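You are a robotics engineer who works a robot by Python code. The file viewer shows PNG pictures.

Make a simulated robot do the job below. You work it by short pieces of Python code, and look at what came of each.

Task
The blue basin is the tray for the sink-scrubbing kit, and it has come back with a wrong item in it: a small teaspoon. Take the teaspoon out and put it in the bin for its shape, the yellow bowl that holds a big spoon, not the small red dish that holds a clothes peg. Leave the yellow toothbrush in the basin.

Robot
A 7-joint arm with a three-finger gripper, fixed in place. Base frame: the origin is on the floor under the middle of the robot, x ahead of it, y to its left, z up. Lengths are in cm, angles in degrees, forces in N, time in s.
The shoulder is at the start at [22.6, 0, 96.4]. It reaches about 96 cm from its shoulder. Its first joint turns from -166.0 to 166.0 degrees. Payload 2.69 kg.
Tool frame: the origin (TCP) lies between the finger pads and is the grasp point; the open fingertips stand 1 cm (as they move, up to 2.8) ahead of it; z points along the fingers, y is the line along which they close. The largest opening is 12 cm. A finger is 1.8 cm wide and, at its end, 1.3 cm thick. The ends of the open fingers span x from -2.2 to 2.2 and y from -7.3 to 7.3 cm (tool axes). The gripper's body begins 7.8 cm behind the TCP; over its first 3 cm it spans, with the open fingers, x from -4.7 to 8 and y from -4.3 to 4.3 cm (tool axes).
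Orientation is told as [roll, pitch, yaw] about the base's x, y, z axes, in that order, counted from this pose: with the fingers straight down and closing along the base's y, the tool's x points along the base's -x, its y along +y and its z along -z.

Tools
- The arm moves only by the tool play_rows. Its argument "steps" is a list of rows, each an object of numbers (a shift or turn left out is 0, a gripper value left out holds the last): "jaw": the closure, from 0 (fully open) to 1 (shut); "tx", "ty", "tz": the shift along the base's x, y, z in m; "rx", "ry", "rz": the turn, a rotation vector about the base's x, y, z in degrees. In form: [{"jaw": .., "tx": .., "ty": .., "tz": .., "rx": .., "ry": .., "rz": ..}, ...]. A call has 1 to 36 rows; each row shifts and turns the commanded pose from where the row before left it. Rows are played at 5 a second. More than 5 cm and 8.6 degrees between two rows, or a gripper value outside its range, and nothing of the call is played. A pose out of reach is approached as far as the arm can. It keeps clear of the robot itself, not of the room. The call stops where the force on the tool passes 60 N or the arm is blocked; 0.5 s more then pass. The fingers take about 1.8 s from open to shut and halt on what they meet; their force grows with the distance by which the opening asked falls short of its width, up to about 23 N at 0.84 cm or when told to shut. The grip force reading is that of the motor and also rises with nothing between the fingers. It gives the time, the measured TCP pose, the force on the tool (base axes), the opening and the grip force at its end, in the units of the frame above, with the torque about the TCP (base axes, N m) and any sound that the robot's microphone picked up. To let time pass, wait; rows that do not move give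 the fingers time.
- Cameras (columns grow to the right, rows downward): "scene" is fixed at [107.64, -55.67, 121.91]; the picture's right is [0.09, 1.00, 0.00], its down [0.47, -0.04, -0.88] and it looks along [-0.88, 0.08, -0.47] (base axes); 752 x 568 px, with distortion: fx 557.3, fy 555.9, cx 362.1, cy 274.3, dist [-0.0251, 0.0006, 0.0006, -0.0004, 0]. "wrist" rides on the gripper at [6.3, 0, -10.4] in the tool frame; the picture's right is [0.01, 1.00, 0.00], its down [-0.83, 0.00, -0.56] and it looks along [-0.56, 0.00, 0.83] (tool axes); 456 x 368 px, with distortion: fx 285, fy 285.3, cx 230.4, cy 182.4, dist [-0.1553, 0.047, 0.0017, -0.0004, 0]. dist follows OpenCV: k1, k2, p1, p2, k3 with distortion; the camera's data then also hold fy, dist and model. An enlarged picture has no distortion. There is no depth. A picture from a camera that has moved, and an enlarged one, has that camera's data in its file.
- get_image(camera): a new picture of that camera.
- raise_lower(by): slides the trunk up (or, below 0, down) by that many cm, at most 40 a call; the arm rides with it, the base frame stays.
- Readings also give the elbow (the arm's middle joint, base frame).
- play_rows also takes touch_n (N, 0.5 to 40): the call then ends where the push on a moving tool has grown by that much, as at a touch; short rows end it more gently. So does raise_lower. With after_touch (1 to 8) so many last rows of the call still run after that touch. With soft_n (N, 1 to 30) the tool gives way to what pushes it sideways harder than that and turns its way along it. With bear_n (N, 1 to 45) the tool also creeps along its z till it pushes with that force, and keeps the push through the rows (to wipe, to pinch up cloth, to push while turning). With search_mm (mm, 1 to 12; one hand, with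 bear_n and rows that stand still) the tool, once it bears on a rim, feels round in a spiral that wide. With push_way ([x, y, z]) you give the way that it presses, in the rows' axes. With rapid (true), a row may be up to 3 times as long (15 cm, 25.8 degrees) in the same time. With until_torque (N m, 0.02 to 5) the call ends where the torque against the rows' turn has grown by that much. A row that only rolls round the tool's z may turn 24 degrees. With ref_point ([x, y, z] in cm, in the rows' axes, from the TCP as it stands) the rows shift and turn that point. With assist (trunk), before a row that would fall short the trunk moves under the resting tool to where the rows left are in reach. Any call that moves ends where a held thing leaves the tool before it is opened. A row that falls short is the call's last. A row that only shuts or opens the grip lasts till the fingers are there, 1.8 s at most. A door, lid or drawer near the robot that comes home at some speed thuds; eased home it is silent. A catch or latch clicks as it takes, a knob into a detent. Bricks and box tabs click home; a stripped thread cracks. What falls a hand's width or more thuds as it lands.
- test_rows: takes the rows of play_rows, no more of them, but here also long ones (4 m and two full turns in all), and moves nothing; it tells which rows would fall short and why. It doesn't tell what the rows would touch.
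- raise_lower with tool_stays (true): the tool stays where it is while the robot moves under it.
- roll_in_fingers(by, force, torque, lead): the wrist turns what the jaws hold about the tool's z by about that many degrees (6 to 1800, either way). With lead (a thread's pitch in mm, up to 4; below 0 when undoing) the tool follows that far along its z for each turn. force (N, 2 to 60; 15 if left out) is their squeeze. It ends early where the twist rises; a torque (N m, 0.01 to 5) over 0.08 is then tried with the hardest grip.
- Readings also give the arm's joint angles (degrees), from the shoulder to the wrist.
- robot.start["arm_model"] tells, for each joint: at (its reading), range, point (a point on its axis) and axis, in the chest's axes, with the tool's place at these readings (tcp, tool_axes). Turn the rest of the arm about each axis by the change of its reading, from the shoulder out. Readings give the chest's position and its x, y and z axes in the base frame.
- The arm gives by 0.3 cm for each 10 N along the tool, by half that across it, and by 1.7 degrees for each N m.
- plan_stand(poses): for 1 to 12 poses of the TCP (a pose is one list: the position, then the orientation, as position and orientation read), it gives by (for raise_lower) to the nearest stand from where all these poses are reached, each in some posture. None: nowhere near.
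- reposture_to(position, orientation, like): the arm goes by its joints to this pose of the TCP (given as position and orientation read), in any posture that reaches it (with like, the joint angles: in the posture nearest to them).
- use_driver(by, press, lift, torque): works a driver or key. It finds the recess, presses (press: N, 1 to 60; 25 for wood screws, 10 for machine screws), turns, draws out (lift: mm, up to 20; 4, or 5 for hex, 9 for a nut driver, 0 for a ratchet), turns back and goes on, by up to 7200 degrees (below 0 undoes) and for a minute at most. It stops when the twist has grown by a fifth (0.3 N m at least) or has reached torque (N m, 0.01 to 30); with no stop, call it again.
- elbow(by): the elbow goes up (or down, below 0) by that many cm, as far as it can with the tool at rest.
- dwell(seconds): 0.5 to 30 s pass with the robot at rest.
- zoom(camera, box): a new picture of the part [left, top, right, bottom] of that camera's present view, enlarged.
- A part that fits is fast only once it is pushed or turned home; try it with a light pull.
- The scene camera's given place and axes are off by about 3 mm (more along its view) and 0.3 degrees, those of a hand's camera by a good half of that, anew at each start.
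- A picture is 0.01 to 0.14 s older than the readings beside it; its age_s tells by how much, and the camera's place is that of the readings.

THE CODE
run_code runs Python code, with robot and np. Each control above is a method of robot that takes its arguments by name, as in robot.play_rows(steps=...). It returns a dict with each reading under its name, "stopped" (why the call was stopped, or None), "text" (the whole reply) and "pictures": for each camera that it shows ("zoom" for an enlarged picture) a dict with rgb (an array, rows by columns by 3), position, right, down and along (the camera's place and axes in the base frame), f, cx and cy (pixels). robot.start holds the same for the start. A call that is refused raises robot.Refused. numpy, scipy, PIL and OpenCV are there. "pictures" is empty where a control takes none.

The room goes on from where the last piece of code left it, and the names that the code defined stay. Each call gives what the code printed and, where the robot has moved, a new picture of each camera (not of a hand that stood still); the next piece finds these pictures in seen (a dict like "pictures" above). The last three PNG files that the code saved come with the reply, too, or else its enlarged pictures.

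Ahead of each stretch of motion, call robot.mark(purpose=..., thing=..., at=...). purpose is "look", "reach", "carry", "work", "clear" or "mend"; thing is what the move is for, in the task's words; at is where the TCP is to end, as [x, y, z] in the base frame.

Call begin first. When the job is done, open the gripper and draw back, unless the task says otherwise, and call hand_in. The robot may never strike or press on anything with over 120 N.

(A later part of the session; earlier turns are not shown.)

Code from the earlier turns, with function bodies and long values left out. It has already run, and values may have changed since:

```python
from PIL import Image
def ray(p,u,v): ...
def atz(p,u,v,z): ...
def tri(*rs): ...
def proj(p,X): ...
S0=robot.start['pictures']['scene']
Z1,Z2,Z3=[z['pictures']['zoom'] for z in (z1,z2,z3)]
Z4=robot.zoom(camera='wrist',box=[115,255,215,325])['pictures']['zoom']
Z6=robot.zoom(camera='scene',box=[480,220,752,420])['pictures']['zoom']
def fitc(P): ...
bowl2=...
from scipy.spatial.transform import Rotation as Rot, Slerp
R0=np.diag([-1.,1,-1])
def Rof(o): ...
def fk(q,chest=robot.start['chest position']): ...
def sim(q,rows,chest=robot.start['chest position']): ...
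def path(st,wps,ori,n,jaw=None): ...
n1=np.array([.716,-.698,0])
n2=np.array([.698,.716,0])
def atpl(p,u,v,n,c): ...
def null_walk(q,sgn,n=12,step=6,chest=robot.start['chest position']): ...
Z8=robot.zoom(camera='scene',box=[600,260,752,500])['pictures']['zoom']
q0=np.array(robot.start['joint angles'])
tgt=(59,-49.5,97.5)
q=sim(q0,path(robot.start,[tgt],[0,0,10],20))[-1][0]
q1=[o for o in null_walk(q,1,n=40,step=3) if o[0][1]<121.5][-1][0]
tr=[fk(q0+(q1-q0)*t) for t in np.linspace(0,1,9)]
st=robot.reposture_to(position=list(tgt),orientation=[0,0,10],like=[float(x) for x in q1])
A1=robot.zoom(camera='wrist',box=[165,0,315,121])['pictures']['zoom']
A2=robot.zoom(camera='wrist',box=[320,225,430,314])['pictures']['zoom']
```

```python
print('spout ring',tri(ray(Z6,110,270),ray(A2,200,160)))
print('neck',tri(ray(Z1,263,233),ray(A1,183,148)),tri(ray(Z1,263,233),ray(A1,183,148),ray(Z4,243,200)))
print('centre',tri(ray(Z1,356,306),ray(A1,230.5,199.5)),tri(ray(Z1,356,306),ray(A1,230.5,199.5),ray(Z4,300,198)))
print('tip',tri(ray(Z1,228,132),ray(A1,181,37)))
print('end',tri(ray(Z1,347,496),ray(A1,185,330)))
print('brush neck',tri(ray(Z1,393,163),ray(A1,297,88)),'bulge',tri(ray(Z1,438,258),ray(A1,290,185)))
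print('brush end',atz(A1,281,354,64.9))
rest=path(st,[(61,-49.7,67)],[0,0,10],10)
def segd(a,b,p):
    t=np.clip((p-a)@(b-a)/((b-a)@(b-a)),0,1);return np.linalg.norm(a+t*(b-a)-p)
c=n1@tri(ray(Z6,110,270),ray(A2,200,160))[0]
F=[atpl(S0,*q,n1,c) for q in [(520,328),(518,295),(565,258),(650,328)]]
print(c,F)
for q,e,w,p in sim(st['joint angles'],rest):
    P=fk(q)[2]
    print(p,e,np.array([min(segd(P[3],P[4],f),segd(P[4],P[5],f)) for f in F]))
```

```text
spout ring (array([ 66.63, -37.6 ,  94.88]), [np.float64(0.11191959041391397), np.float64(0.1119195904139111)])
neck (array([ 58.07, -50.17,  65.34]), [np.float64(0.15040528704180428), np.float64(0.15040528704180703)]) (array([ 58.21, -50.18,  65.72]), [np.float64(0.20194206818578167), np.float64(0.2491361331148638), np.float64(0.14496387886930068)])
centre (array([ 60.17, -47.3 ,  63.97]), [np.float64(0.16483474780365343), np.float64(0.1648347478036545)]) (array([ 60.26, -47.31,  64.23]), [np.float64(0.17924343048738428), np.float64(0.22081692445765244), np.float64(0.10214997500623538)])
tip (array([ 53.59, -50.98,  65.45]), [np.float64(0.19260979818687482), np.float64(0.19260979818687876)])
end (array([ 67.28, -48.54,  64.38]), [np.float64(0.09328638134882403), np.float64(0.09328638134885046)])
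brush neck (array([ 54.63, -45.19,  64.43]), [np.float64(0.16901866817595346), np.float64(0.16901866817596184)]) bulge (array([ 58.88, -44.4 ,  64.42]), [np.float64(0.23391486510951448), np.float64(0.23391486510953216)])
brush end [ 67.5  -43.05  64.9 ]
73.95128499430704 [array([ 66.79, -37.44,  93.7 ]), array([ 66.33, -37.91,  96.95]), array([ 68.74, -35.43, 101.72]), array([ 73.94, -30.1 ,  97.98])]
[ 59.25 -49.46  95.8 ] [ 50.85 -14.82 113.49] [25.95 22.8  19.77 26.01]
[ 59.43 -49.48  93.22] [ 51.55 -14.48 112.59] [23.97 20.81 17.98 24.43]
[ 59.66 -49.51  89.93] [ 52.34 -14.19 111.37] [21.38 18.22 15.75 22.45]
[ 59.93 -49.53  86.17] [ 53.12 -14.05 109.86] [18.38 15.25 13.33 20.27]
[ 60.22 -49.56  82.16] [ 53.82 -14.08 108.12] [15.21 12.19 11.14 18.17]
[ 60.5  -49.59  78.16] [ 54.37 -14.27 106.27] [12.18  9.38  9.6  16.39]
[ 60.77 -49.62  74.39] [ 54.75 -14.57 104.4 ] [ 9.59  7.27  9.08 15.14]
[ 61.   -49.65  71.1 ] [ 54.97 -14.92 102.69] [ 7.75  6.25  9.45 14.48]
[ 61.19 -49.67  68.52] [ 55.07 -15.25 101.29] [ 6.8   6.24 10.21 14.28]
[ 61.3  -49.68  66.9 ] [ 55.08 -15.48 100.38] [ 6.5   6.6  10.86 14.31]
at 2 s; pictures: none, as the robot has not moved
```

```python
def best(pos,ori,dz=0,j2=122,j3=144):
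    ch=np.array(robot.start['chest position'])+[0,0,dz]
    q=np.array(st['joint angles']);p,R,_,_=fk(q,ch)
    r=path(dict(position=p,orientation=Rot.from_matrix(R).as_euler('xyz',degrees=True)),[pos],ori,12)
    q=sim(q,r,ch)[-1][0]
    ok=[o for o in null_walk(q,1,n=50,step=2,chest=ch) if o[0][1]<j2 and o[0][2]<j3]
    q=ok[-1][0] if ok else q
    return q,ch
def clear(q,ch):
    P=fk(q,ch)[2];return min(min(segd(P[3],P[4],f),segd(P[4],P[5],f)) for f in F)
for dz in (0,7):
  for roll in (0,6):
    print('dz',dz,'roll',roll)
    for z in (88,82,78,74,70,67):
        q,ch=best((60.6,-49.8,z),[roll,0,10],dz)
        dn=sim(q,[dict(tz=(67-z)/600)]*6,ch)
        print(z,q,fk(q,ch)[2][3],round(clear(q,ch),1),'then down: min',round(min(clear(o[0],ch) for o in dn),1),dn[-1][0][2].round())
B=robot.zoom(camera='scene',box=[330,0,752,200])['pictures']['zoom']
for P in fk(st['joint angles'])[2]: print(P,proj(B,P))
```

```text
dz 0 roll 0
88 [ 22.81 121.42 116.29  65.29  50.45  82.8   91.97] [ 50.46 -15.16 113.83] 15.7 then down: min 7.2 126.0
82 [ 25.46 121.92 127.15  69.14  44.98  73.1   93.4 ] [ 50.02 -16.18 113.62] 13.3 then down: min 7.8 134.0
78 [ 28.41 121.71 134.9   70.6   40.91  66.93  94.99] [ 49.52 -17.41 113.2 ] 11.8 then down: min 8.2 139.0
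74 [ 32.53 121.15 143.79  71.24  35.36  60.82  97.61] [ 48.72 -19.13 112.58] 10.4 then down: min 8.9 146.0
70 [ 32.1  116.88 142.88  71.07  39.25  58.25  95.71] [ 49.77 -19.56 110.16] 9.0 then down: min 8.7 144.0
67 [ 32.22 113.68 142.92  70.41  41.52  56.38  94.74] [ 50.34 -20.   108.27] 8.6 then down: min 8.6 143.0
dz 0 roll 6
88 [ 29.76 121.56 124.75  57.41  45.51  88.65  95.9 ] [ 48.73 -18.28 113.52] 16.6 then down: min 8.1 132.0
82 [ 32.92 121.97 136.8   61.64  38.24  78.92  97.8 ] [ 48.09 -19.38 113.27] 14.6 then down: min 9.0 141.0
78 [ 35.26 120.87 143.1   63.22  34.88  73.49  98.94] [ 47.81 -20.42 112.44] 13.0 then down: min 9.4 146.0
74 [ 35.07 117.41 142.95  63.89  37.29  70.24  97.67] [ 48.62 -20.86 110.46] 11.0 then down: min 9.3 145.0
70 [ 35.13 113.6  143.    63.67  39.68  67.38  96.61] [ 49.31 -21.39 108.22] 9.6 then down: min 9.2 144.0
67 [ 35.18 110.43 142.81  62.93  41.74  65.58  95.85] [ 49.77 -21.76 106.33] 9.1 then down: min 9.1 143.0
dz 7 roll 0
88 [ 26.   121.8  128.77  69.58  44.26  71.64  93.63] [ 49.96 -16.41 120.49] 17.3 then down: min 7.9 138.0
82 [ 32.37 121.98 143.44  71.16  35.    61.72  97.8 ] [ 48.56 -18.94 120.05] 14.9 then down: min 8.9 149.0
78 [ 32.49 118.17 143.69  71.19  37.66  58.65  96.47] [ 49.4  -19.55 117.88] 12.6 then down: min 8.8 148.0
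74 [ 32.22 113.68 142.92  70.41  41.52  56.38  94.74] [ 50.34 -20.   115.27] 10.5 then down: min 8.6 145.0
70 [ 32.72 109.3  143.4   68.79  44.01  54.06  93.9 ] [ 50.86 -20.66 112.61] 9.0 then down: min 8.5 144.0
67 [ 33.06 105.72 143.48  67.01  46.07  52.68  93.37] [ 51.16 -21.1  110.42] 8.4 then down: min 8.4 143.0
dz 7 roll 6
88 [ 33.45 121.75 138.37  62.12  37.41  77.53  98.05] [ 48.03 -19.61 120.09] 18.4 then down: min 9.2 145.0
82 [ 35.52 118.59 143.94  63.8   35.79  70.74  98.37] [ 48.25 -20.87 118.12] 15.6 then down: min 9.6 148.0
78 [ 35.51 114.87 143.92  63.81  38.17  67.76  97.25] [ 48.98 -21.38 115.94] 13.4 then down: min 9.5 147.0
74 [ 35.18 110.43 142.81  62.93  41.74  65.58  95.85] [ 49.77 -21.76 113.33] 11.2 then down: min 9.2 145.0
70 [ 35.63 106.06 143.02  61.12  43.97  63.38  95.32] [ 50.14 -22.35 110.64] 9.7 then down: min 9.1 144.0
67 [ 35.98 102.47 142.88  59.12  45.85  62.09  95.06] [ 50.31 -22.75 108.42] 9.0 then down: min 9.0 143.0
[ 22.62  -0.02 106.39] [591.92 204.2 ]
[22.62 -0.02 96.39] [564.23 315.03]
[ 31.26  -3.55 101.83] [597.18 280.62]
[ 50.38 -15.11 114.01] [652.96 158.22]
[ 55.2  -25.6  117.44] [539.51 103.64]
[ 59.17 -49.49 120.97] [93.95 30.04]
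[ 59.16 -49.48 113.97] [ 91.56 193.45]
at 2 s; pictures: 017_zoom.png
```

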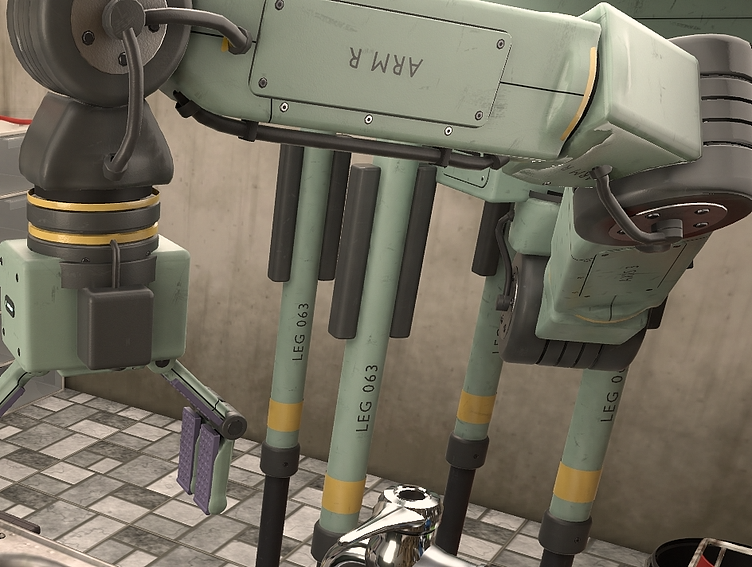

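```python
tgt=(60.8,-49.7,79.5)
robot.mark(purpose='reach',thing='teaspoon',at=list(tgt))
st=robot.play_rows(steps=path(st,[tgt],[0,0,10.2],9,jaw=(0,0.7)))
print(st['text']); print(clear(st['joint angles'],st['chest position']))
```

```text
clock: 4.7
position: [60.92, -49.57, 79.37]
orientation: [0.1, -0.1, 10.1]
ft_force: [-0.4, -0.1, 0.7]
wrist_torque: [-0.02, -0.03, 0.01]
width: 3.64
grasp_force: 0.2
joint angles: [17.7, 104.6, 100.4, 70.0, 72.8, 85.5, 84.1]
elbow: [54.63, -14.01, 104.9]
joints allow a turn about the tool's z of: [90.0, -270.0]
trunk travel left (down, up): [-54.1, 7.2]
chest position: [12.62, -0.01, 96.35]
chest axes: [[1.0, 0.0, 0.0], [0.0, 1.0, -0.0001], [0.0, 0.0001, 1.0]]
9.126886664830522
at 5 s; pictures: scene, wrist
```

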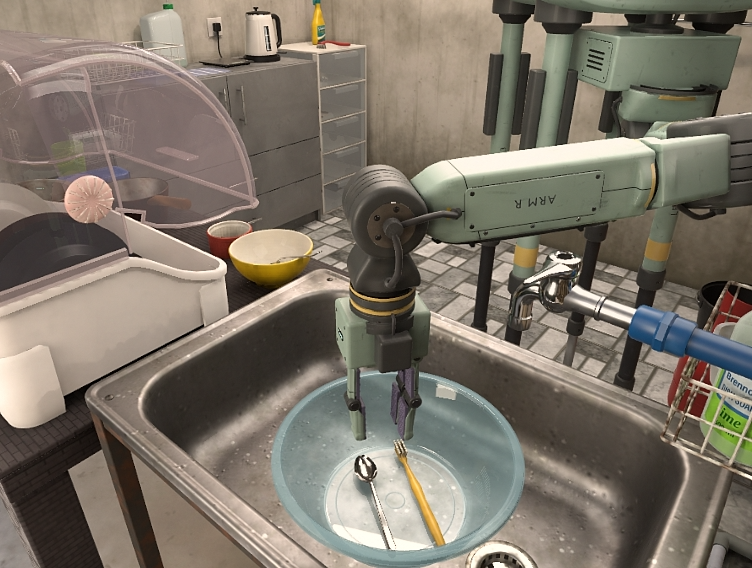

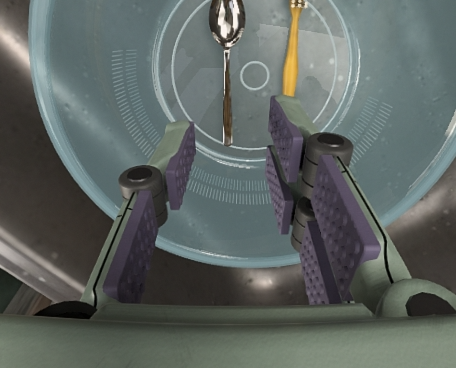

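```python
C1=robot.zoom(camera='wrist',box=[130,0,330,161])['pictures']['zoom']
C2=robot.zoom(camera='scene',box=[300,380,480,560])['pictures']['zoom']
for q,e in null_walk(st['joint angles'],1,n=8,step=9):
    dn=sim(q,[dict(tz=-0.021)]*6)
    print(q,fk(q)[2][3],round(min(clear(o[0],st['chest position']) for o in dn),1),dn[-1][0][2].round())
```

```text
[ 18.54 108.06 105.72  70.    67.59  82.15  85.31] [ 54.27 -14.21 106.65] 6.2 112.0
[ 19.71 111.37 111.1   70.    62.36  78.99  86.81] [ 53.51 -14.58 108.33] 6.4 117.0
[ 21.2  114.49 116.54  70.    57.12  76.05  88.56] [ 52.63 -15.05 109.88] 6.7 123.0
[ 23.   117.37 122.06  70.    51.86  73.36  90.55] [ 51.67 -15.6  111.28] 7.1 128.0
[ 25.09 120.   127.64  70.    46.61  70.93  92.75] [ 50.65 -16.23 112.53] 7.4 133.0
[ 27.44 122.36 133.29  70.    41.36  68.78  95.13] [ 49.57 -16.91 113.62] 7.8 138.0
[ 30.03 124.44 138.99  70.    36.13  66.9   97.65] [ 48.47 -17.64 114.55] 8.3 144.0
[ 32.83 126.23 144.75  70.    30.92  65.3  100.29] [ 47.35 -18.39 115.34] 8.8 149.0
at 5 s; pictures: 020_zoom.png, 021_zoom.png
```

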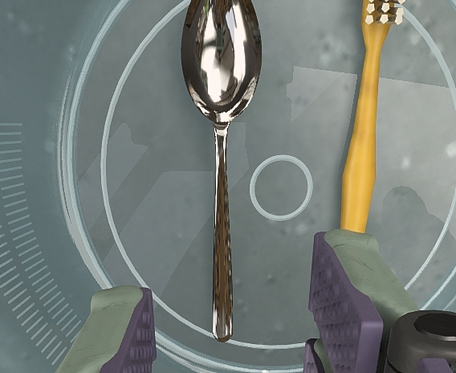

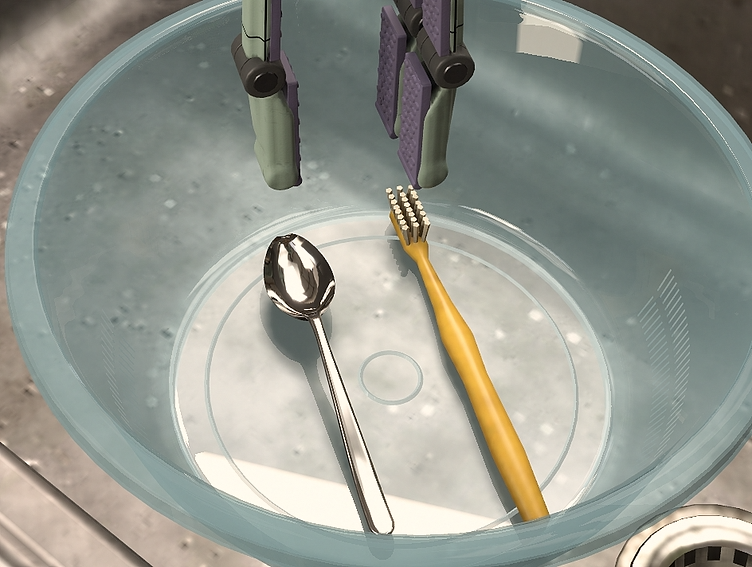

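```python
for nm,a,b,c_ in [('neck',(263,233),(183,148),(221.5,124)),('centre',(356,306),(230.5,199.5),(281,188)),('end',(347,496),(185,330),(222.5,342))]:
    print(nm,'all',tri(ray(Z1,*a),ray(A1,*b),ray(C1,*c_)),'s+w2',tri(ray(Z1,*a),ray(C1,*c_))[0])
print(atz(C1,221.5,124,65.5),atz(C1,222.5,342,64.4))
print('thumb tip',tri(ray(C2,283,187),ray(C1,118,290)))
robot.mark(purpose='reach',thing='teaspoon',at=st['position'])
st=robot.elbow(by=9)
print(st['text']); print(clear(st['joint angles'],st['chest position']))
for o in sim(st['joint angles'],[dict(tz=-0.021)]*6): print(o[3],o[1],clear(o[0],st['chest position']))
```

```text
neck all (array([ 58.05, -50.25,  65.33]), [np.float64(0.23225898037941603), np.float64(0.0689851130705351), np.float64(0.16382303838065784)]) s+w2 [ 58.05 -50.21  65.32]
centre all (array([ 60.16, -47.37,  63.94]), [np.float64(0.24441928487032144), np.float64(0.08610607981399394), np.float64(0.15888085706931726)]) s+w2 [ 60.15 -47.33  63.93]
end all (array([ 67.31, -48.6 ,  64.43]), [np.float64(0.14512214826508915), np.float64(0.0620869033378175), np.float64(0.11295762707830964)]) s+w2 [ 67.34 -48.59  64.46]
[ 58.01 -50.41  65.5 ] [ 67.36 -48.71  64.4 ]
thumb tip (array([ 60.93, -52.  ,  75.54]), [np.float64(0.4665621024515022), np.float64(0.466562102451494)])
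clock: 6.0
position: [60.87, -49.75, 79.5]
orientation: [0.0, -0.1, 10.1]
ft_force: [0.3, -0.2, 0.6]
wrist_torque: [0.0, 0.01, 0.0]
width: 3.64
grasp_force: 0.0
joint angles: [28.1, 122.8, 134.6, 70.0, 40.2, 68.2, 95.7]
elbow: [49.41, -17.21, 113.89]
trunk travel left (down, up): [-54.1, 7.2]
chest position: [12.6, -0.02, 96.42]
chest axes: [[1.0, 0.0001, 0.0003], [-0.0001, 1.0, 0.0], [-0.0003, 0.0, 1.0]]
12.54480464137906
[ 60.96 -49.67  77.38] [ 49.67 -17.42 112.94] 11.305974165971868
[ 60.96 -49.67  75.28] [ 50.01 -17.76 111.99] 10.216293111252265
[ 60.96 -49.67  73.18] [ 50.32 -18.13 110.99] 9.309447252330813
[ 60.96 -49.67  71.08] [ 50.61 -18.52 109.91] 8.62174580303736
[ 60.96 -49.67  68.98] [ 50.86 -18.93 108.78] 8.185969727186903
[ 60.96 -49.67  66.88] [ 51.08 -19.35 107.57] 8.021595343004856
at 6 s; pictures: scene, wrist
```

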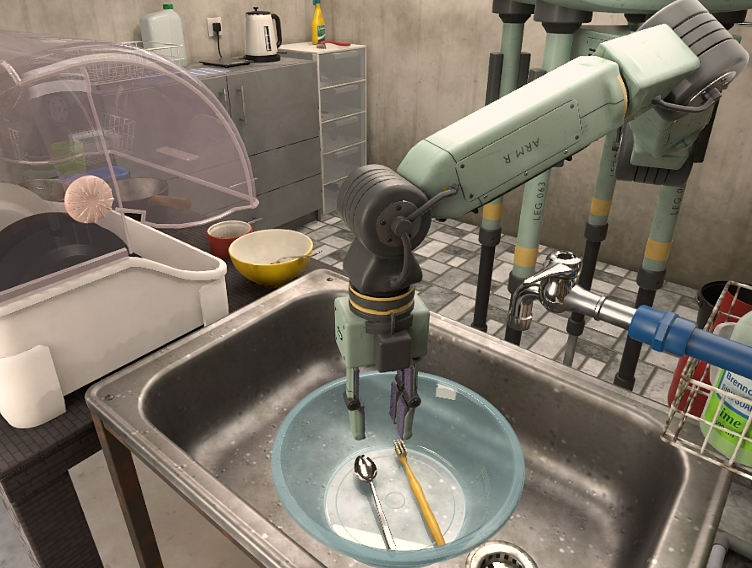

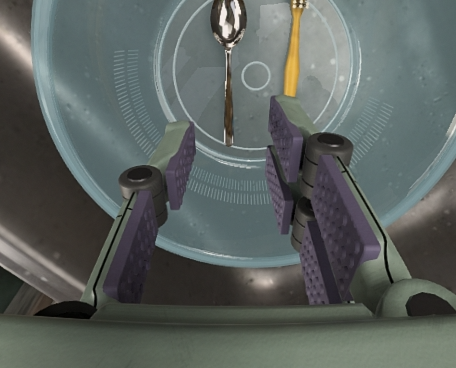

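```python
tgt=(60.9,-49.85,70.5)
robot.mark(purpose='reach',thing='teaspoon',at=[60.9,-49.85,67.2])
st=robot.play_rows(steps=path(st,[tgt],[0,0,10.2],6))
print(st['text']); print(clear(st['joint angles'],st['chest position']))
for o in sim(st['joint angles'],[dict(tz=-0.017)]*2): print(o[3],o[1],clear(o[0],st['chest position']))
D1=robot.zoom(camera='wrist',box=[110,20,350,214])['pictures']['zoom']
D2=robot.zoom(camera='scene',box=[320,440,450,560])['pictures']['zoom']
```

```text
clock: 7.5
position: [61.06, -49.76, 70.5]
orientation: [0.1, -0.1, 10.1]
ft_force: [0.0, 0.2, -0.4]
wrist_torque: [0.0, 0.0, 0.02]
width: 3.64
grasp_force: 0.1
joint angles: [23.1, 107.8, 121.7, 70.3, 60.7, 68.4, 87.3]
elbow: [53.57, -16.59, 105.88]
joints allow a turn about the tool's z of: [90.0, -270.0]
trunk travel left (down, up): [-54.1, 7.2]
chest position: [12.64, -0.04, 96.39]
chest axes: [[1.0, 0.0, -0.0001], [0.0, 1.0, 0.0], [0.0001, 0.0, 1.0]]
7.000046824117881
[ 60.98 -49.87  68.75] [ 53.62 -16.71 104.72] 6.828699967273786
[ 60.98 -49.87  67.05] [ 53.71 -16.98 103.78] 6.9111954943410225
at 8 s; pictures: scene, wrist, 025_zoom.png, 026_zoom.png
```

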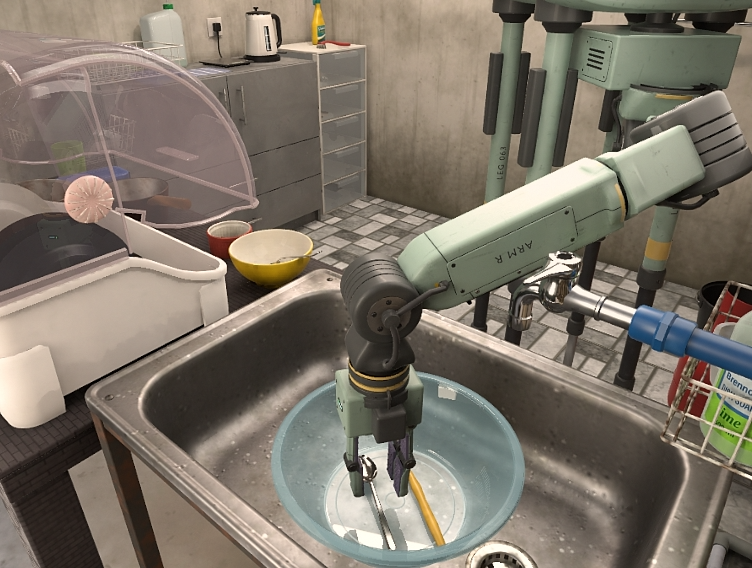

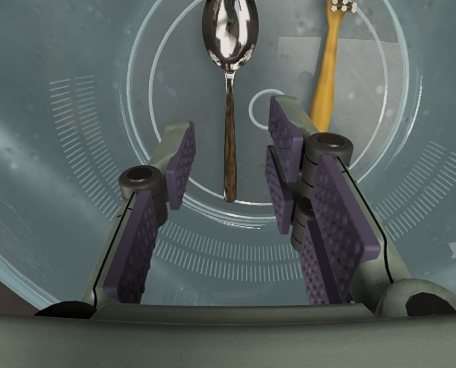

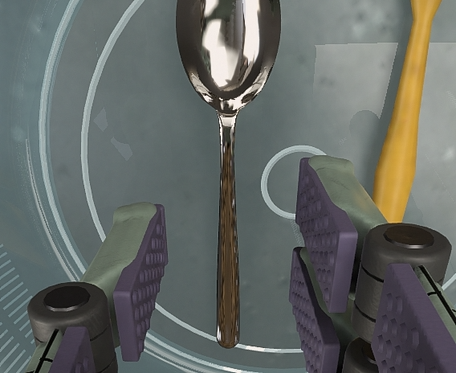

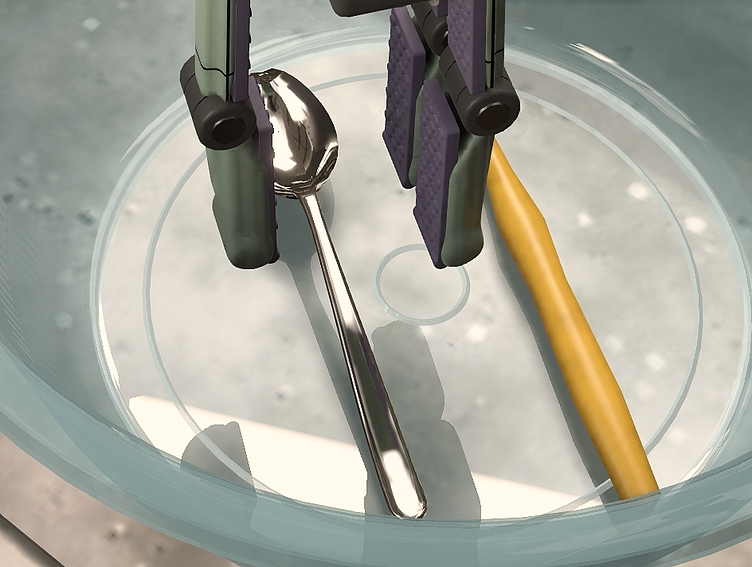

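```python
for nm,a,b,c_,d in [('neck',(263,233),(183,148),(221.5,124),(228,115)),('centre',(356,306),(230.5,199.5),(281,188),(302,181)),('end',(347,496),(185,330),(222.5,342),(228.5,348))]:
    print(nm,'all',tri(ray(Z1,*a),ray(A1,*b),ray(C1,*c_),ray(D1,*d))[0],'w',tri(ray(A1,*b),ray(C1,*c_),ray(D1,*d))[0])
def tool(st): return np.array(st['position']),Rof(st['orientation']).as_matrix()@R0
p,R=tool(st)
for px,x in (((303,160),2.2),((161,206),0.9),((295,248),-0.4)):
    o,d=ray(D1,*px);o=R.T@(o-p);d=R.T@d;print(o+d*(x-o[0])/d[0])
for px,x in (((440,268),-2.2),((277,262),-0.9),((407,188),0.4)):
    o,d=ray(D2,*px);o=R.T@(o-p);d=R.T@d;print('scene',o+d*(x-o[0])/d[0])
print(atz(D1,228,115,65.35),atz(D1,228.5,348,64.4))
```

```text
neck all [ 58.09 -50.29  65.37] w [ 57.9  -50.4   66.53]
centre all [ 60.16 -47.39  63.93] w [ 60.14 -47.48  63.99]
end all [ 67.32 -48.63  64.46] w [ 67.18 -48.7   64.72]
[2.2  1.93 3.34]
[ 0.9  -2.02  3.22]
[-0.4   1.91  3.22]
scene [-2.2   2.25  2.76]
scene [-0.9  -1.67  2.79]
scene [0.4  2.22 2.72]
[ 58.17 -50.4   65.35] [ 67.42 -48.68  64.4 ]
at 8 s; pictures: none, as the robot has not moved
```

```python
robot.mark(purpose='reach',thing='teaspoon',at=[61.0,-49.88,67.1])
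dz=[-0.9,-0.9,-0.7,-0.4,-0.25,-0.15,-0.1]
rows=[dict(tz=d/100,tx=-0.0005*d/sum(dz),ty=-0.0010*d/sum(dz),jaw=0.7+0.08*min(1,(i+1)/2)) for i,d in enumerate(dz)]
st=robot.play_rows(steps=rows,touch_n=3)
print(st['text']); print(clear(st['joint angles'],st['chest position']))
if st['stopped'] is None and np.linalg.norm(st['ft_force'])<2.5:
    st=robot.play_rows(steps=[dict(jaw=0.86),dict(jaw=0.93),dict(jaw=1.0),dict()])
    print(st['text'])
E1=robot.zoom(camera='wrist',box=[110,20,350,260])['pictures']['zoom']
E2=robot.zoom(camera='scene',box=[320,440,450,560])['pictures']['zoom']
```

```text
clock: 9.5
position: [61.04, -49.9, 67.14]
orientation: [0.1, -0.1, 10.1]
ft_force: [0.1, 0.2, 0.9]
wrist_torque: [0.01, 0.03, -0.03]
width: 2.64
grasp_force: 0.0
joint angles: [23.8, 104.8, 123.0, 69.4, 62.5, 66.1, 86.9]
elbow: [53.7, -16.83, 103.7]
joints allow a turn about the tool's z of: [90.0, -270.0]
trunk travel left (down, up): [-54.1, 7.2]
chest position: [12.64, -0.04, 96.39]
chest axes: [[1.0, 0.0, 0.0001], [0.0, 1.0, -0.0001], [-0.0001, 0.0001, 1.0]]
6.86396207615638
clock: 11.3
position: [61.05, -49.82, 67.13]
orientation: [0.1, 0.0, 10.1]
ft_force: [0.5, -0.4, 0.4]
mean force: [0.08, 0.23, 0.99]
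wrist_torque: [-0.01, -0.04, -0.02]
width: 0.69
grasp_force: 22.5
joint angles: [23.8, 104.6, 123.1, 69.4, 62.5, 66.1, 87.0]
elbow: [53.8, -17.11, 103.71]
joints allow a turn about the tool's z of: [90.0, -270.0]
trunk travel left (down, up): [-54.1, 7.2]
chest position: [12.64, -0.04, 96.38]
chest axes: [[1.0, 0.0, 0.0], [0.0, 1.0, 0.0], [0.0, 0.0, 1.0]]
at 11 s; pictures: scene, wrist, 030_zoom.png, 031_zoom.png
```

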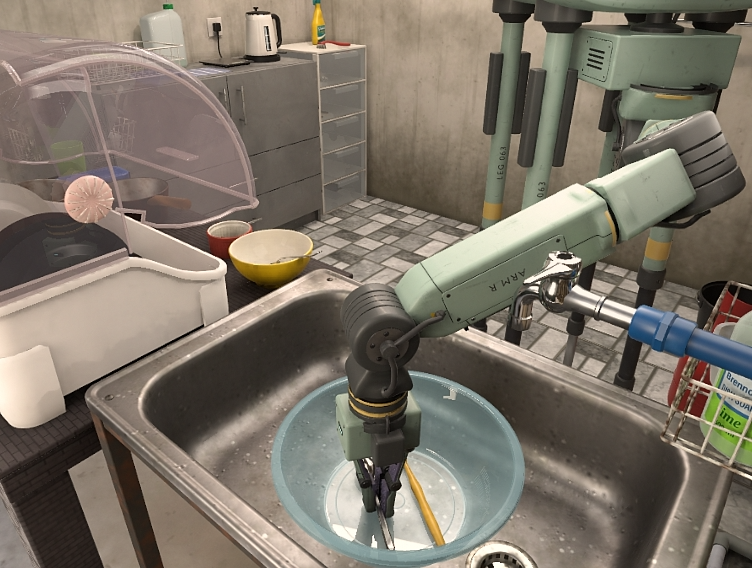

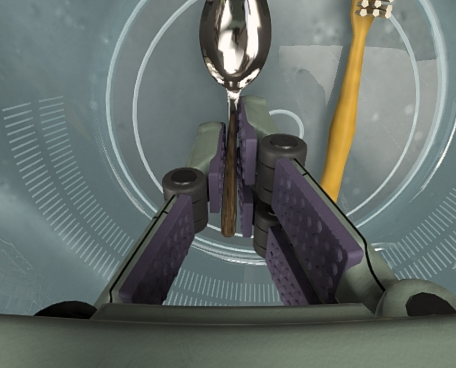

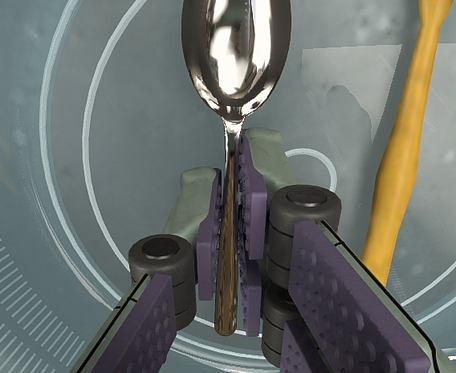

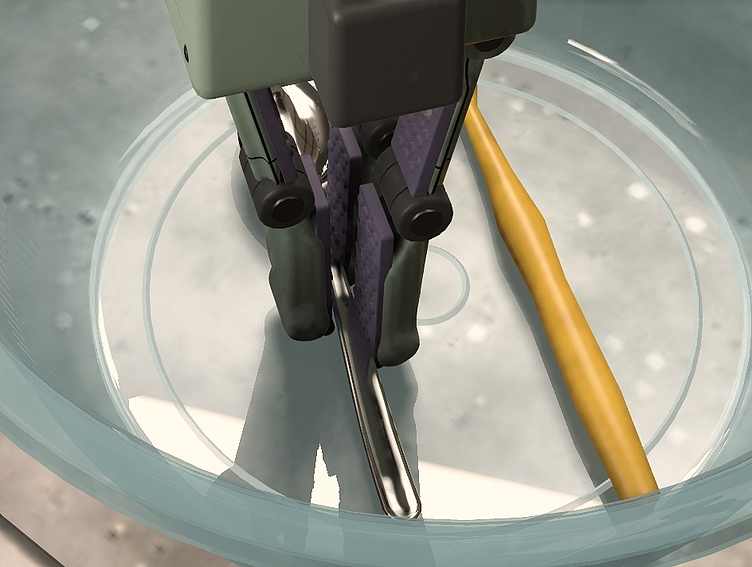

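```python
pg,Rg=tool(st)
SP={k:Rg.T@(np.array(v)-pg) for k,v in dict(tip=(53.6,-51.05,65.45),belly=(56.3,-50.6,64.2),neck=(58.1,-50.3,65.4),end=(67.35,-48.66,64.4)).items()}
print(SP)
tgt=(13,-56,93)
rows=path(st,[(60.4,-50.0,74),(57.5,-50.1,82),(48,-50,89.5),(28,-50,93.5)]+[tgt],[0,0,10.1],26)
# turn only once clear of the basin
k=8;n=len(rows)-k;t=np.linspace(0,1,n+1);u=3*t**2-2*t**3
Rs=Slerp([0,1],Rot.concatenate([Rof(st['orientation']),Rof([0,-14,-10])]))(u)
for i,r in enumerate(rows):
    v=(Rs[i-k+1]*Rs[i-k].inv()).as_rotvec(degrees=True) if i>=k else np.zeros(3)
    r.update(rx=float(v[0]),ry=float(v[1]),rz=float(v[2]))
print(robot.test_rows(steps=rows)['text'])
for o in sim(st['joint angles'],rows): print(o[3],o[1],round(clear(o[0],st['chest position']),1),o[0].round())
```

```text
{'tip': array([7.55, 0.09, 1.68]), 'belly': array([4.81, 0.06, 2.93]), 'neck': array([2.99, 0.04, 1.73]), 'end': array([-6.41,  0.03,  2.73])}
every row is in reach
[ 60.93 -49.89  67.97] [ 53.69 -16.83 104.19] 6.8 [ 24. 106. 123.  70.  62.  67.  87.]
[ 60.84 -49.93  69.35] [ 53.58 -16.65 104.96] 6.9 [ 23. 107. 122.  70.  61.  68.  87.]
[ 60.7  -49.98  71.04] [ 53.43 -16.43 105.88] 7.3 [ 23. 108. 121.  70.  61.  69.  87.]
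[ 60.47 -50.03  73.01] [ 53.21 -16.18 106.95] 8.0 [ 23. 110. 120.  71.  60.  70.  87.]
[ 60.06 -50.07  75.23] [ 52.91 -15.91 108.16] 9.3 [ 23. 112. 119.  71.  59.  72.  87.]
[ 59.4  -50.1   77.64] [ 52.52 -15.61 109.49] 11.0 [ 22. 114. 118.  72.  57.  74.  86.]
[ 58.4  -50.13  80.12] [ 52.02 -15.3  110.92] 12.9 [ 22. 116. 116.  73.  56.  75.  86.]
[ 56.94 -50.15  82.53] [ 51.4  -15.   112.38] 14.8 [ 22. 119. 115.  75.  55.  77.  84.]
[ 54.97 -50.17  84.74] [ 50.66 -14.72 113.88] 17.2 [ 22. 121. 114.  77.  53.  78.  82.]
[ 52.54 -50.17  86.71] [ 49.79 -14.49 115.39] 19.8 [ 22. 124. 112.  79.  52.  78.  80.]
[ 49.76 -50.12  88.4 ] [ 48.8  -14.31 116.86] 22.7 [ 22. 127. 111.  82.  51.  79.  78.]
[ 46.75 -49.98  89.82] [ 47.72 -14.19 118.24] 25.5 [ 23. 129. 109.  85.  50.  79.  75.]
[ 43.62 -49.77  90.95] [ 46.58 -14.16 119.51] 28.3 [ 24. 132. 107.  88.  49.  79.  73.]
[ 40.42 -49.55  91.83] [ 45.37 -14.31 120.62] 31.0 [ 25. 134. 106.  91.  49.  78.  70.]
[ 37.21 -49.41  92.47] [ 44.12 -14.69 121.51] 33.4 [ 27. 136. 105.  93.  48.  78.  67.]
[ 34.04 -49.4   92.9 ] [ 42.84 -15.35 122.17] 35.6 [ 29. 137. 104.  95.  48.  78.  65.]
[ 30.98 -49.59  93.16] [ 41.53 -16.31 122.57] 37.4 [ 33. 138. 104.  96.  49.  79.  63.]
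[ 28.08 -50.02  93.3 ] [ 40.2  -17.55 122.7 ] 38.8 [ 37. 138. 105.  95.  49.  79.  61.]
[ 25.36 -50.68  93.34] [ 38.84 -19.02 122.55] 39.7 [ 42. 138. 106.  94.  50.  80.  59.]
[ 22.85 -51.5   93.31] [ 37.44 -20.58 122.2 ] 40.2 [ 47. 137. 107.  92.  51.  82.  57.]
[ 20.56 -52.4   93.24] [ 36.03 -22.13 121.69] 40.5 [ 51. 136. 108.  90.  52.  83.  57.]
[ 18.51 -53.31  93.14] [ 34.63 -23.55 121.1 ] 41.0 [ 56. 135. 110.  88.  53.  84.  56.]
[ 16.69 -54.17  93.04] [ 33.29 -24.81 120.48] 41.5 [ 60. 134. 111.  85.  54.  86.  56.]
[ 15.15 -54.93  92.95] [ 32.08 -25.85 119.89] 42.0 [ 63. 133. 112.  82.  55.  87.  56.]
[ 13.89 -55.56  92.87] [ 31.04 -26.67 119.36] 42.5 [ 66. 132. 113.  80.  56.  88.  56.]
[ 12.94 -56.04  92.8 ] [ 30.26 -27.26 118.94] 42.9 [ 68. 131. 113.  78.  56.  89.  55.]
at 11 s; pictures: scene, wrist
```

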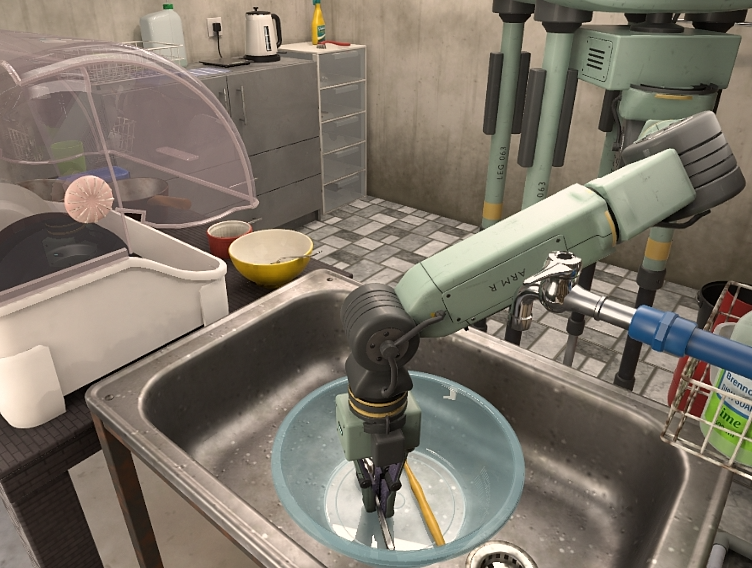

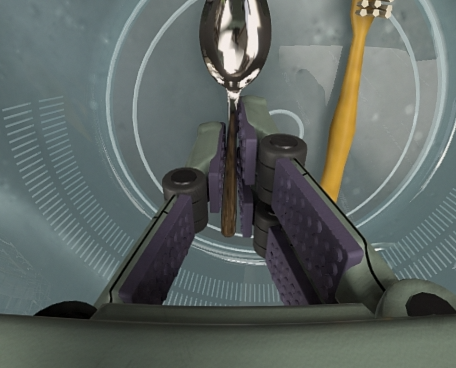

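```python
robot.mark(purpose='carry',thing='teaspoon',at=list(tgt))
st=robot.play_rows(steps=rows)
print(st['text'])
G1=robot.zoom(camera='wrist',box=[30,0,270,194])['pictures']['zoom']
G2=robot.zoom(camera='scene',box=[170,110,400,300])['pictures']['zoom']
G3=robot.zoom(camera='wrist',box=[0,130,240,324])['pictures']['zoom']
```

```text
clock: 16.9
position: [12.91, -56.04, 92.97]
orientation: [-0.3, -14.1, -9.9]
ft_force: [-0.7, 0.0, 0.4]
wrist_torque: [0.01, -0.04, -0.02]
width: 0.69
grasp_force: 22.3
joint angles: [63.7, 115.7, 91.4, 78.4, 75.3, 103.0, 48.7]
elbow: [33.89, -30.84, 111.74]
joints allow a turn about the tool's z of: [120.0, -220.0]
trunk travel left (down, up): [-54.1, 7.2]
chest position: [12.66, 0.11, 96.4]
chest axes: [[1.0, 0.0, 0.0], [0.0, 1.0, 0.0], [0.0, 0.0, 1.0]]
at 17 s; pictures: scene, wrist, 036_zoom.png, 037_zoom.png, 038_zoom.png
```

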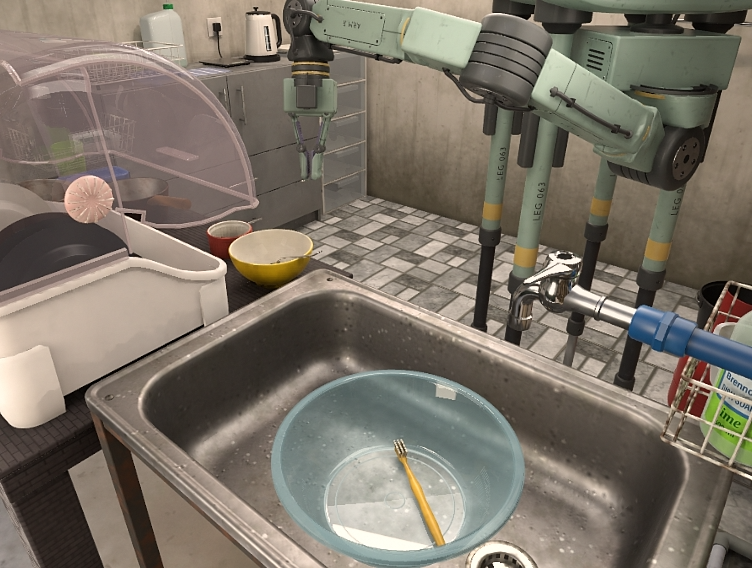

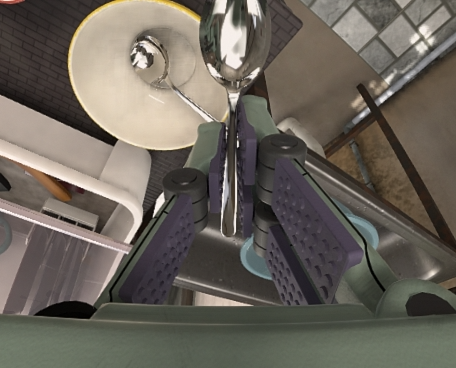

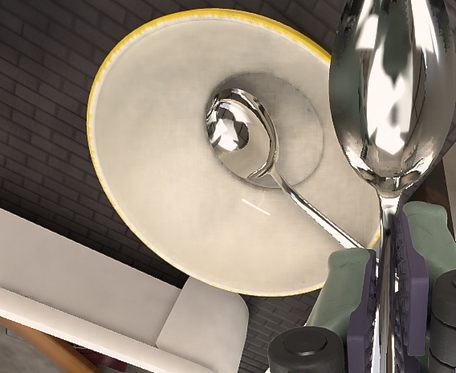

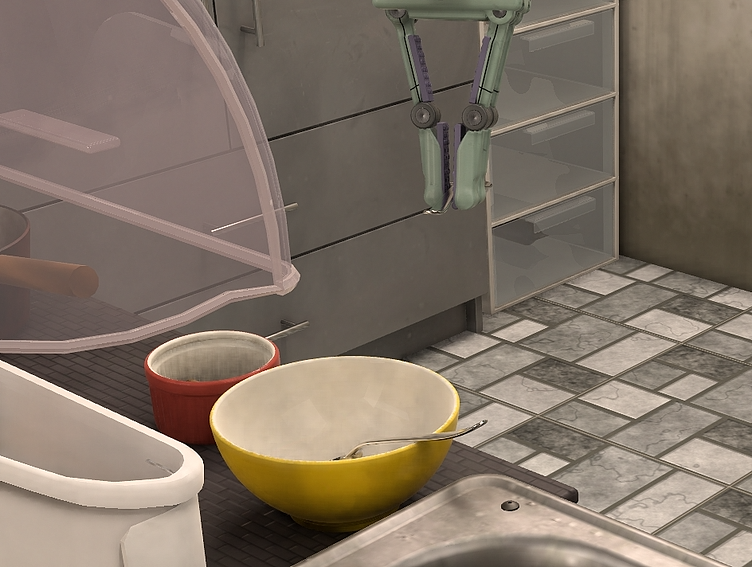

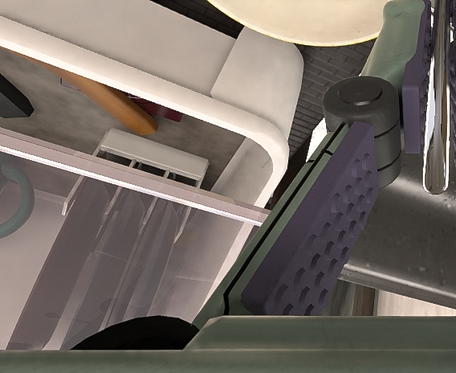

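```python
W2=seen['wrist']
rimG=[(87,120),(100,66),(150,23),(215,8),(280,23),(328,54),(105,195),(150,250),(260,296),(320,289)]
for z in (78.5,78.8,79,79.3): print(z,fitc([atz(G1,*q,z) for q in rimG]),fitc([atz(Z2,*q,z) for q in bowl2]))
bot=[(255,71),(300,88),(324,135),(310,174),(275,188),(235,178),(206,125),(220,84)]
for z in (72,72.5,73,73.5,74): print('bottom',z,fitc([atz(G1,*q,z) for q in bot]))
print('foot',[atpl(Z2,400,464,np.array([1,0,0]),x) for x in (18.5,19)])
# lid's front edge: plane through the wrist camera, cut by scene rays
o,d1=ray(G3,0,130);_,d2=ray(G3,268,210);nn=np.cross(d1,d2)
print('lid edge',[atpl(G2,*q,nn,nn@o) for q in [(292,268),(140,215),(0,170)]])
o,d1=ray(G3,0,20);_,d2=ray(G3,215,97);nn=np.cross(d1,d2)
print('rack rim',[atpl(G2,*q,nn,nn@o) for q in [(170,437),(0,360)]])
tipB=np.array([24.17,-54.65,81.83])
print('big neck',tri(ray(G1,274,174),ray(Z2,400,345)))
print('big bowl',[ (atz(G1,222,92,z),atz(G1,240,135,z)) for z in (73.5,74.5)])
print('rim cross',atz(G1,362,250,80))
```

```text
78.5 (array([ 15.78, -63.84,   7.62]), np.float64(0.06948249184062671)) (array([ 14.36, -63.7 ,   7.68]), np.float64(0.19294498593553033))
78.8 (array([ 15.63, -63.72,   7.52]), np.float64(0.06857501471761918)) (array([ 15.  , -63.65,   7.63]), np.float64(0.1916115721024756))
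79 (array([ 15.53, -63.64,   7.45]), np.float64(0.06797003005674096)) (array([ 15.43, -63.61,   7.59]), np.float64(0.19072262945464047))
79.3 (array([ 15.38, -63.52,   7.36]), np.float64(0.06706255301875608)) (array([ 16.07, -63.55,   7.54]), np.float64(0.18938921555556387))
bottom 72 (array([ 16.  , -64.15,   3.58]), np.float64(0.17032589423209865))
bottom 72.5 (array([ 15.81, -63.98,   3.51]), np.float64(0.16743607586824982))
bottom 73 (array([ 15.61, -63.82,   3.45]), np.float64(0.16454625750017637))
bottom 73.5 (array([ 15.41, -63.66,   3.39]), np.float64(0.16165643923531592))
bottom 74 (array([ 15.22, -63.5 ,   3.33]), np.float64(0.15876662072008774))
foot [array([ 18.5 , -63.32,  71.94]), array([ 19.  , -63.28,  72.22])]
lid edge [array([ 22.78, -64.7 ,  90.71]), array([ 13.41, -74.11,  90.81]), array([  3.68, -84.23,  90.8 ])]
rack rim [array([ 23.67, -72.14,  81.39]), array([ 12.68, -83.74,  81.71])]
big neck (array([ 16.54, -63.1 ,  76.1 ]), [np.float64(0.009683974173337202), np.float64(0.009683974173316956)])
big bowl [(array([ 12.79, -65.18,  73.5 ]), array([ 15.16, -65.1 ,  73.5 ])), (array([ 12.49, -64.8 ,  74.5 ]), array([ 14.78, -64.73,  74.5 ]))]
rim cross [ 19.61 -58.54  80.  ]
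at 17 s; pictures: none, as the robot has not moved
```

```python
BC=np.array([15.5,-63.65,0]);ORI=[0,-25,-38]
f=np.array([np.cos(np.radians(-38)),np.sin(np.radians(-38)),0]);l=np.array([-f[1],f[0],0])
Rf=Rof(ORI).as_matrix()@R0
tipT=BC-4.5*f-1.6*l+[0,0,75.0]
PF=tipT-Rf@SP['tip'];PRE=PF+[0,0,3.0]-0.4*f
print(PF,PRE,{k:(PF+Rf@v,round(np.linalg.norm((PF+Rf@v-BC)[:2]),1)) for k,v in SP.items()})
for v in [(2.2,2.4,2.8),(-2.2,2.4,2.8),(.9,-2.4,2.8),(-.9,-2.4,2.8),(8,4.3,-7.8),(8,-4.3,-7.8)]:
    X=PF+Rf@v;print(v,X,round(np.linalg.norm((X-BC)[:2]),1))
rows=path(st,[(13.3,-61.8,88.2),PRE],ORI,11)
pts=[SP['end']]+[(x,y,z) for x in(-4.7,) for y in(-4.3,4.3) for z in(-7.8,-10,-13)]
La,Lb=np.array([22.8,-64.7,90.7]),np.array([3.7,-84.2,90.8])
p,R=tool(st)
for r in rows:
    p=p+100*np.array([r['tx'],r['ty'],r['tz']]);R=Rot.from_rotvec([r['rx'],r['ry'],r['rz']],degrees=True).as_matrix()@R
    T=p+R@SP['tip']
    print(p,'lid',round(segd(La,Lb,p+R@pts[0]),1),round(min(segd(La,Lb,p+R@v) for v in pts[1:]),1),'tip',T,round(np.linalg.norm((T-BC)[:2]),1))
print(robot.test_rows(steps=rows+[dict(tz=-0.035)])['text'])
```

```text
[ 15.74 -65.99  79.71] [ 15.43 -65.74  82.71] {'tip': (array([ 10.97, -62.14,  75.  ]), np.float64(4.8)), 'belly': (array([ 13.32, -64.02,  75.02]), np.float64(2.2)), 'neck': (array([ 14.21, -64.74,  76.88]), np.float64(1.7)), 'end': (array([ 21.25, -70.25,  79.95]), np.float64(8.8))}
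(2.2, 2.4, 2.8) [ 16.58 -63.6   76.25] 1.1
(-2.2, 2.4, 2.8) [ 19.73 -66.05  78.11] 4.9
(0.9, -2.4, 2.8) [ 14.56 -68.11  76.8 ] 4.6
(-0.9, -2.4, 2.8) [ 15.84 -69.11  77.56] 5.5
(8, 4.3, -7.8) [ 10.08 -56.11  83.4 ] 9.3
(8, -4.3, -7.8) [  4.79 -62.88  83.4 ] 10.7
[ 12.9  -56.6   92.56] lid 7.5 13.4 tip [  6.17 -55.19  89.03] 12.6
[ 12.9  -57.48  91.91] lid 6.5 12.7 tip [  6.26 -55.85  88.29] 12.1
[ 12.91 -58.58  91.07] lid 5.4 11.8 tip [  6.42 -56.67  87.33] 11.5
[ 12.97 -59.81  90.08] lid 4.4 10.7 tip [  6.66 -57.6   86.19] 10.7
[ 13.13 -61.06  88.95] lid 3.8 9.4 tip [  7.04 -58.53  84.91] 9.9
[ 13.43 -62.23  87.72] lid 3.8 8.1 tip [  7.59 -59.38  83.53] 9.0
[ 13.86 -63.26  86.44] lid 4.5 6.8 tip [  8.27 -60.12  82.11] 8.0
[ 14.34 -64.14  85.21] lid 5.6 5.5 tip [  9.01 -60.74  80.75] 7.1
[ 14.8  -64.85  84.13] lid 6.6 4.5 tip [  9.71 -61.25  79.55] 6.3
[ 15.18 -65.4   83.27] lid 7.5 3.7 tip [ 10.28 -61.64  78.61] 5.6
[ 15.43 -65.74  82.71] lid 8.1 3.3 tip [ 10.65 -61.89  78.  ] 5.2
every row is in reach
at 17 s; pictures: scene, wrist
```

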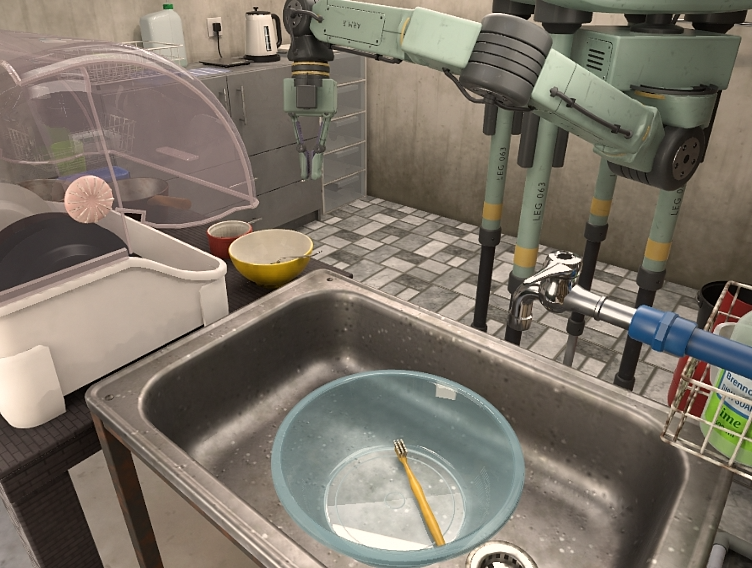

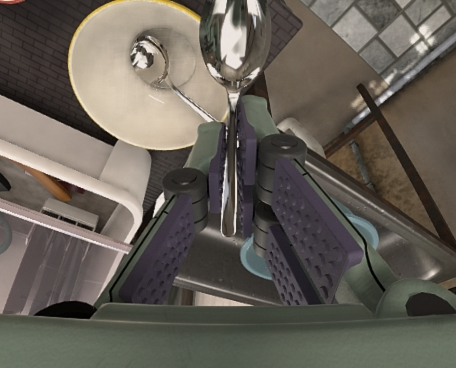

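```python
tipT=BC-4.4*f-2.0*l+[0,0,75.1]
PF=tipT-Rf@SP['tip'];PRE=PF+[0,0,2.5]-0.3*f
robot.mark(purpose='carry',thing='teaspoon',at=[float(x) for x in PF])
st=robot.play_rows(steps=path(st,[(13.2,-62.0,88.0),PRE],ORI,11))
print(st['text'],PF,PRE)
H1=robot.zoom(camera='scene',box=[190,160,350,300])['pictures']['zoom']
```

```text
clock: 19.5
position: [15.33, -66.26, 82.15]
orientation: [-0.1, -25.0, -37.9]
ft_force: [-0.1, -0.5, 0.4]
wrist_torque: [0.02, -0.02, 0.03]
width: 0.69
grasp_force: 22.5
joint angles: [68.7, 107.2, 102.6, 72.2, 94.4, 88.4, 78.3]
elbow: [31.88, -33.31, 106.16]
joints allow a turn about the tool's z of: [90.0, -250.0]
trunk travel left (down, up): [-54.1, 7.2]
chest position: [12.65, 0.11, 96.4]
chest axes: [[1.0, 0.0, 0.0001], [0.0, 1.0, 0.0], [-0.0001, 0.0, 1.0]] [ 15.58 -66.37  79.81] [ 15.34 -66.18  82.31]
at 20 s; pictures: scene, wrist, 043_zoom.png
```

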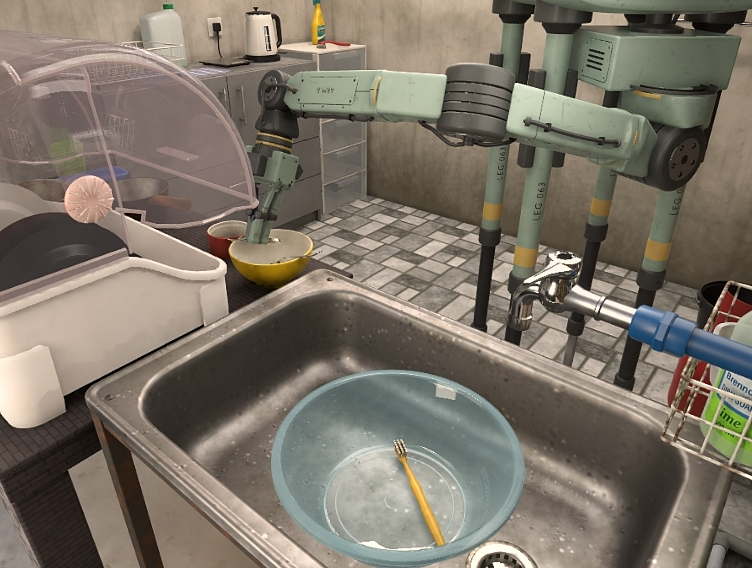

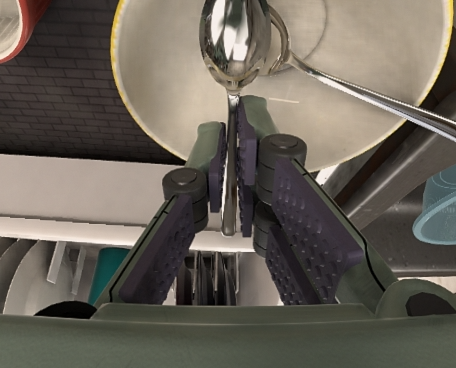

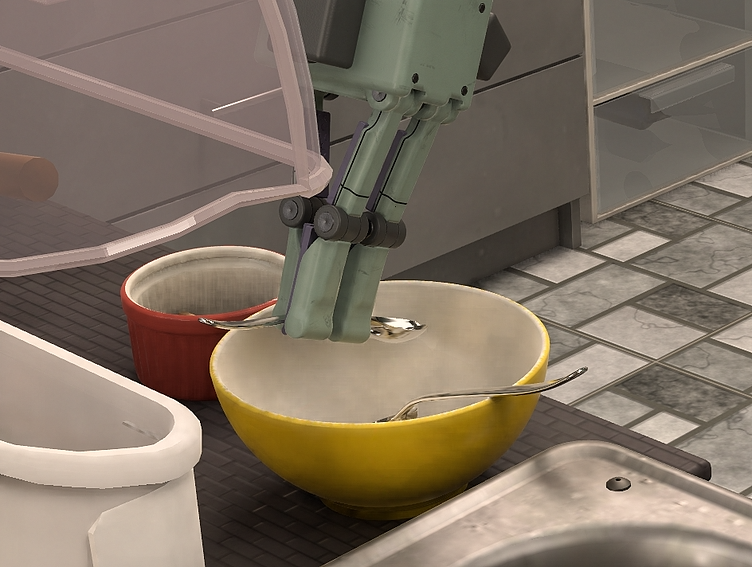

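```python
W3=seen['wrist']
H2=robot.zoom(camera='wrist',box=[170,0,340,137])['pictures']['zoom']
p,R=tool(st)
print({k:(proj(H1,p+R@v),proj(W3,p+R@v)) for k,v in SP.items()})
print('big neck',tri(ray(G1,274,174),ray(W3,291,61),ray(Z2,400,345)))
im=Image.fromarray(G1['rgb']).crop((170,50,370,250)).resize((800,800),Image.LANCZOS)
from PIL import ImageDraw
d=ImageDraw.Draw(im)
for v in list(SP.values())+[np.array(v) for v in [(2.2,2.1,2.8),(-2.2,2.1,2.8),(.9,-2.1,2.8),(-.9,-2.1,2.8)]]:
    u=(proj(G1,PF+Rf@v)-[170,50])*4;d.ellipse([u[0]-5,u[1]-5,u[0]+5,u[1]+5],fill='red')
im.save('plan.png')
```

```text
{'tip': (array([415.12, 334.31]), array([234.51, -35.84])), 'belly': (array([372.1 , 356.82]), array([232.78,  38.21])), 'neck': (array([351.8, 328.8]), array([232.23,  86.23])), 'end': (array([201.91, 337.45]), array([230.8 , 232.12]))}
big neck (array([ 16.5 , -63.12,  76.08]), [np.float64(0.05655833773399208), np.float64(0.060121219703239165), np.float64(0.012791382202265302)])
at 20 s; pictures: plan.png
```

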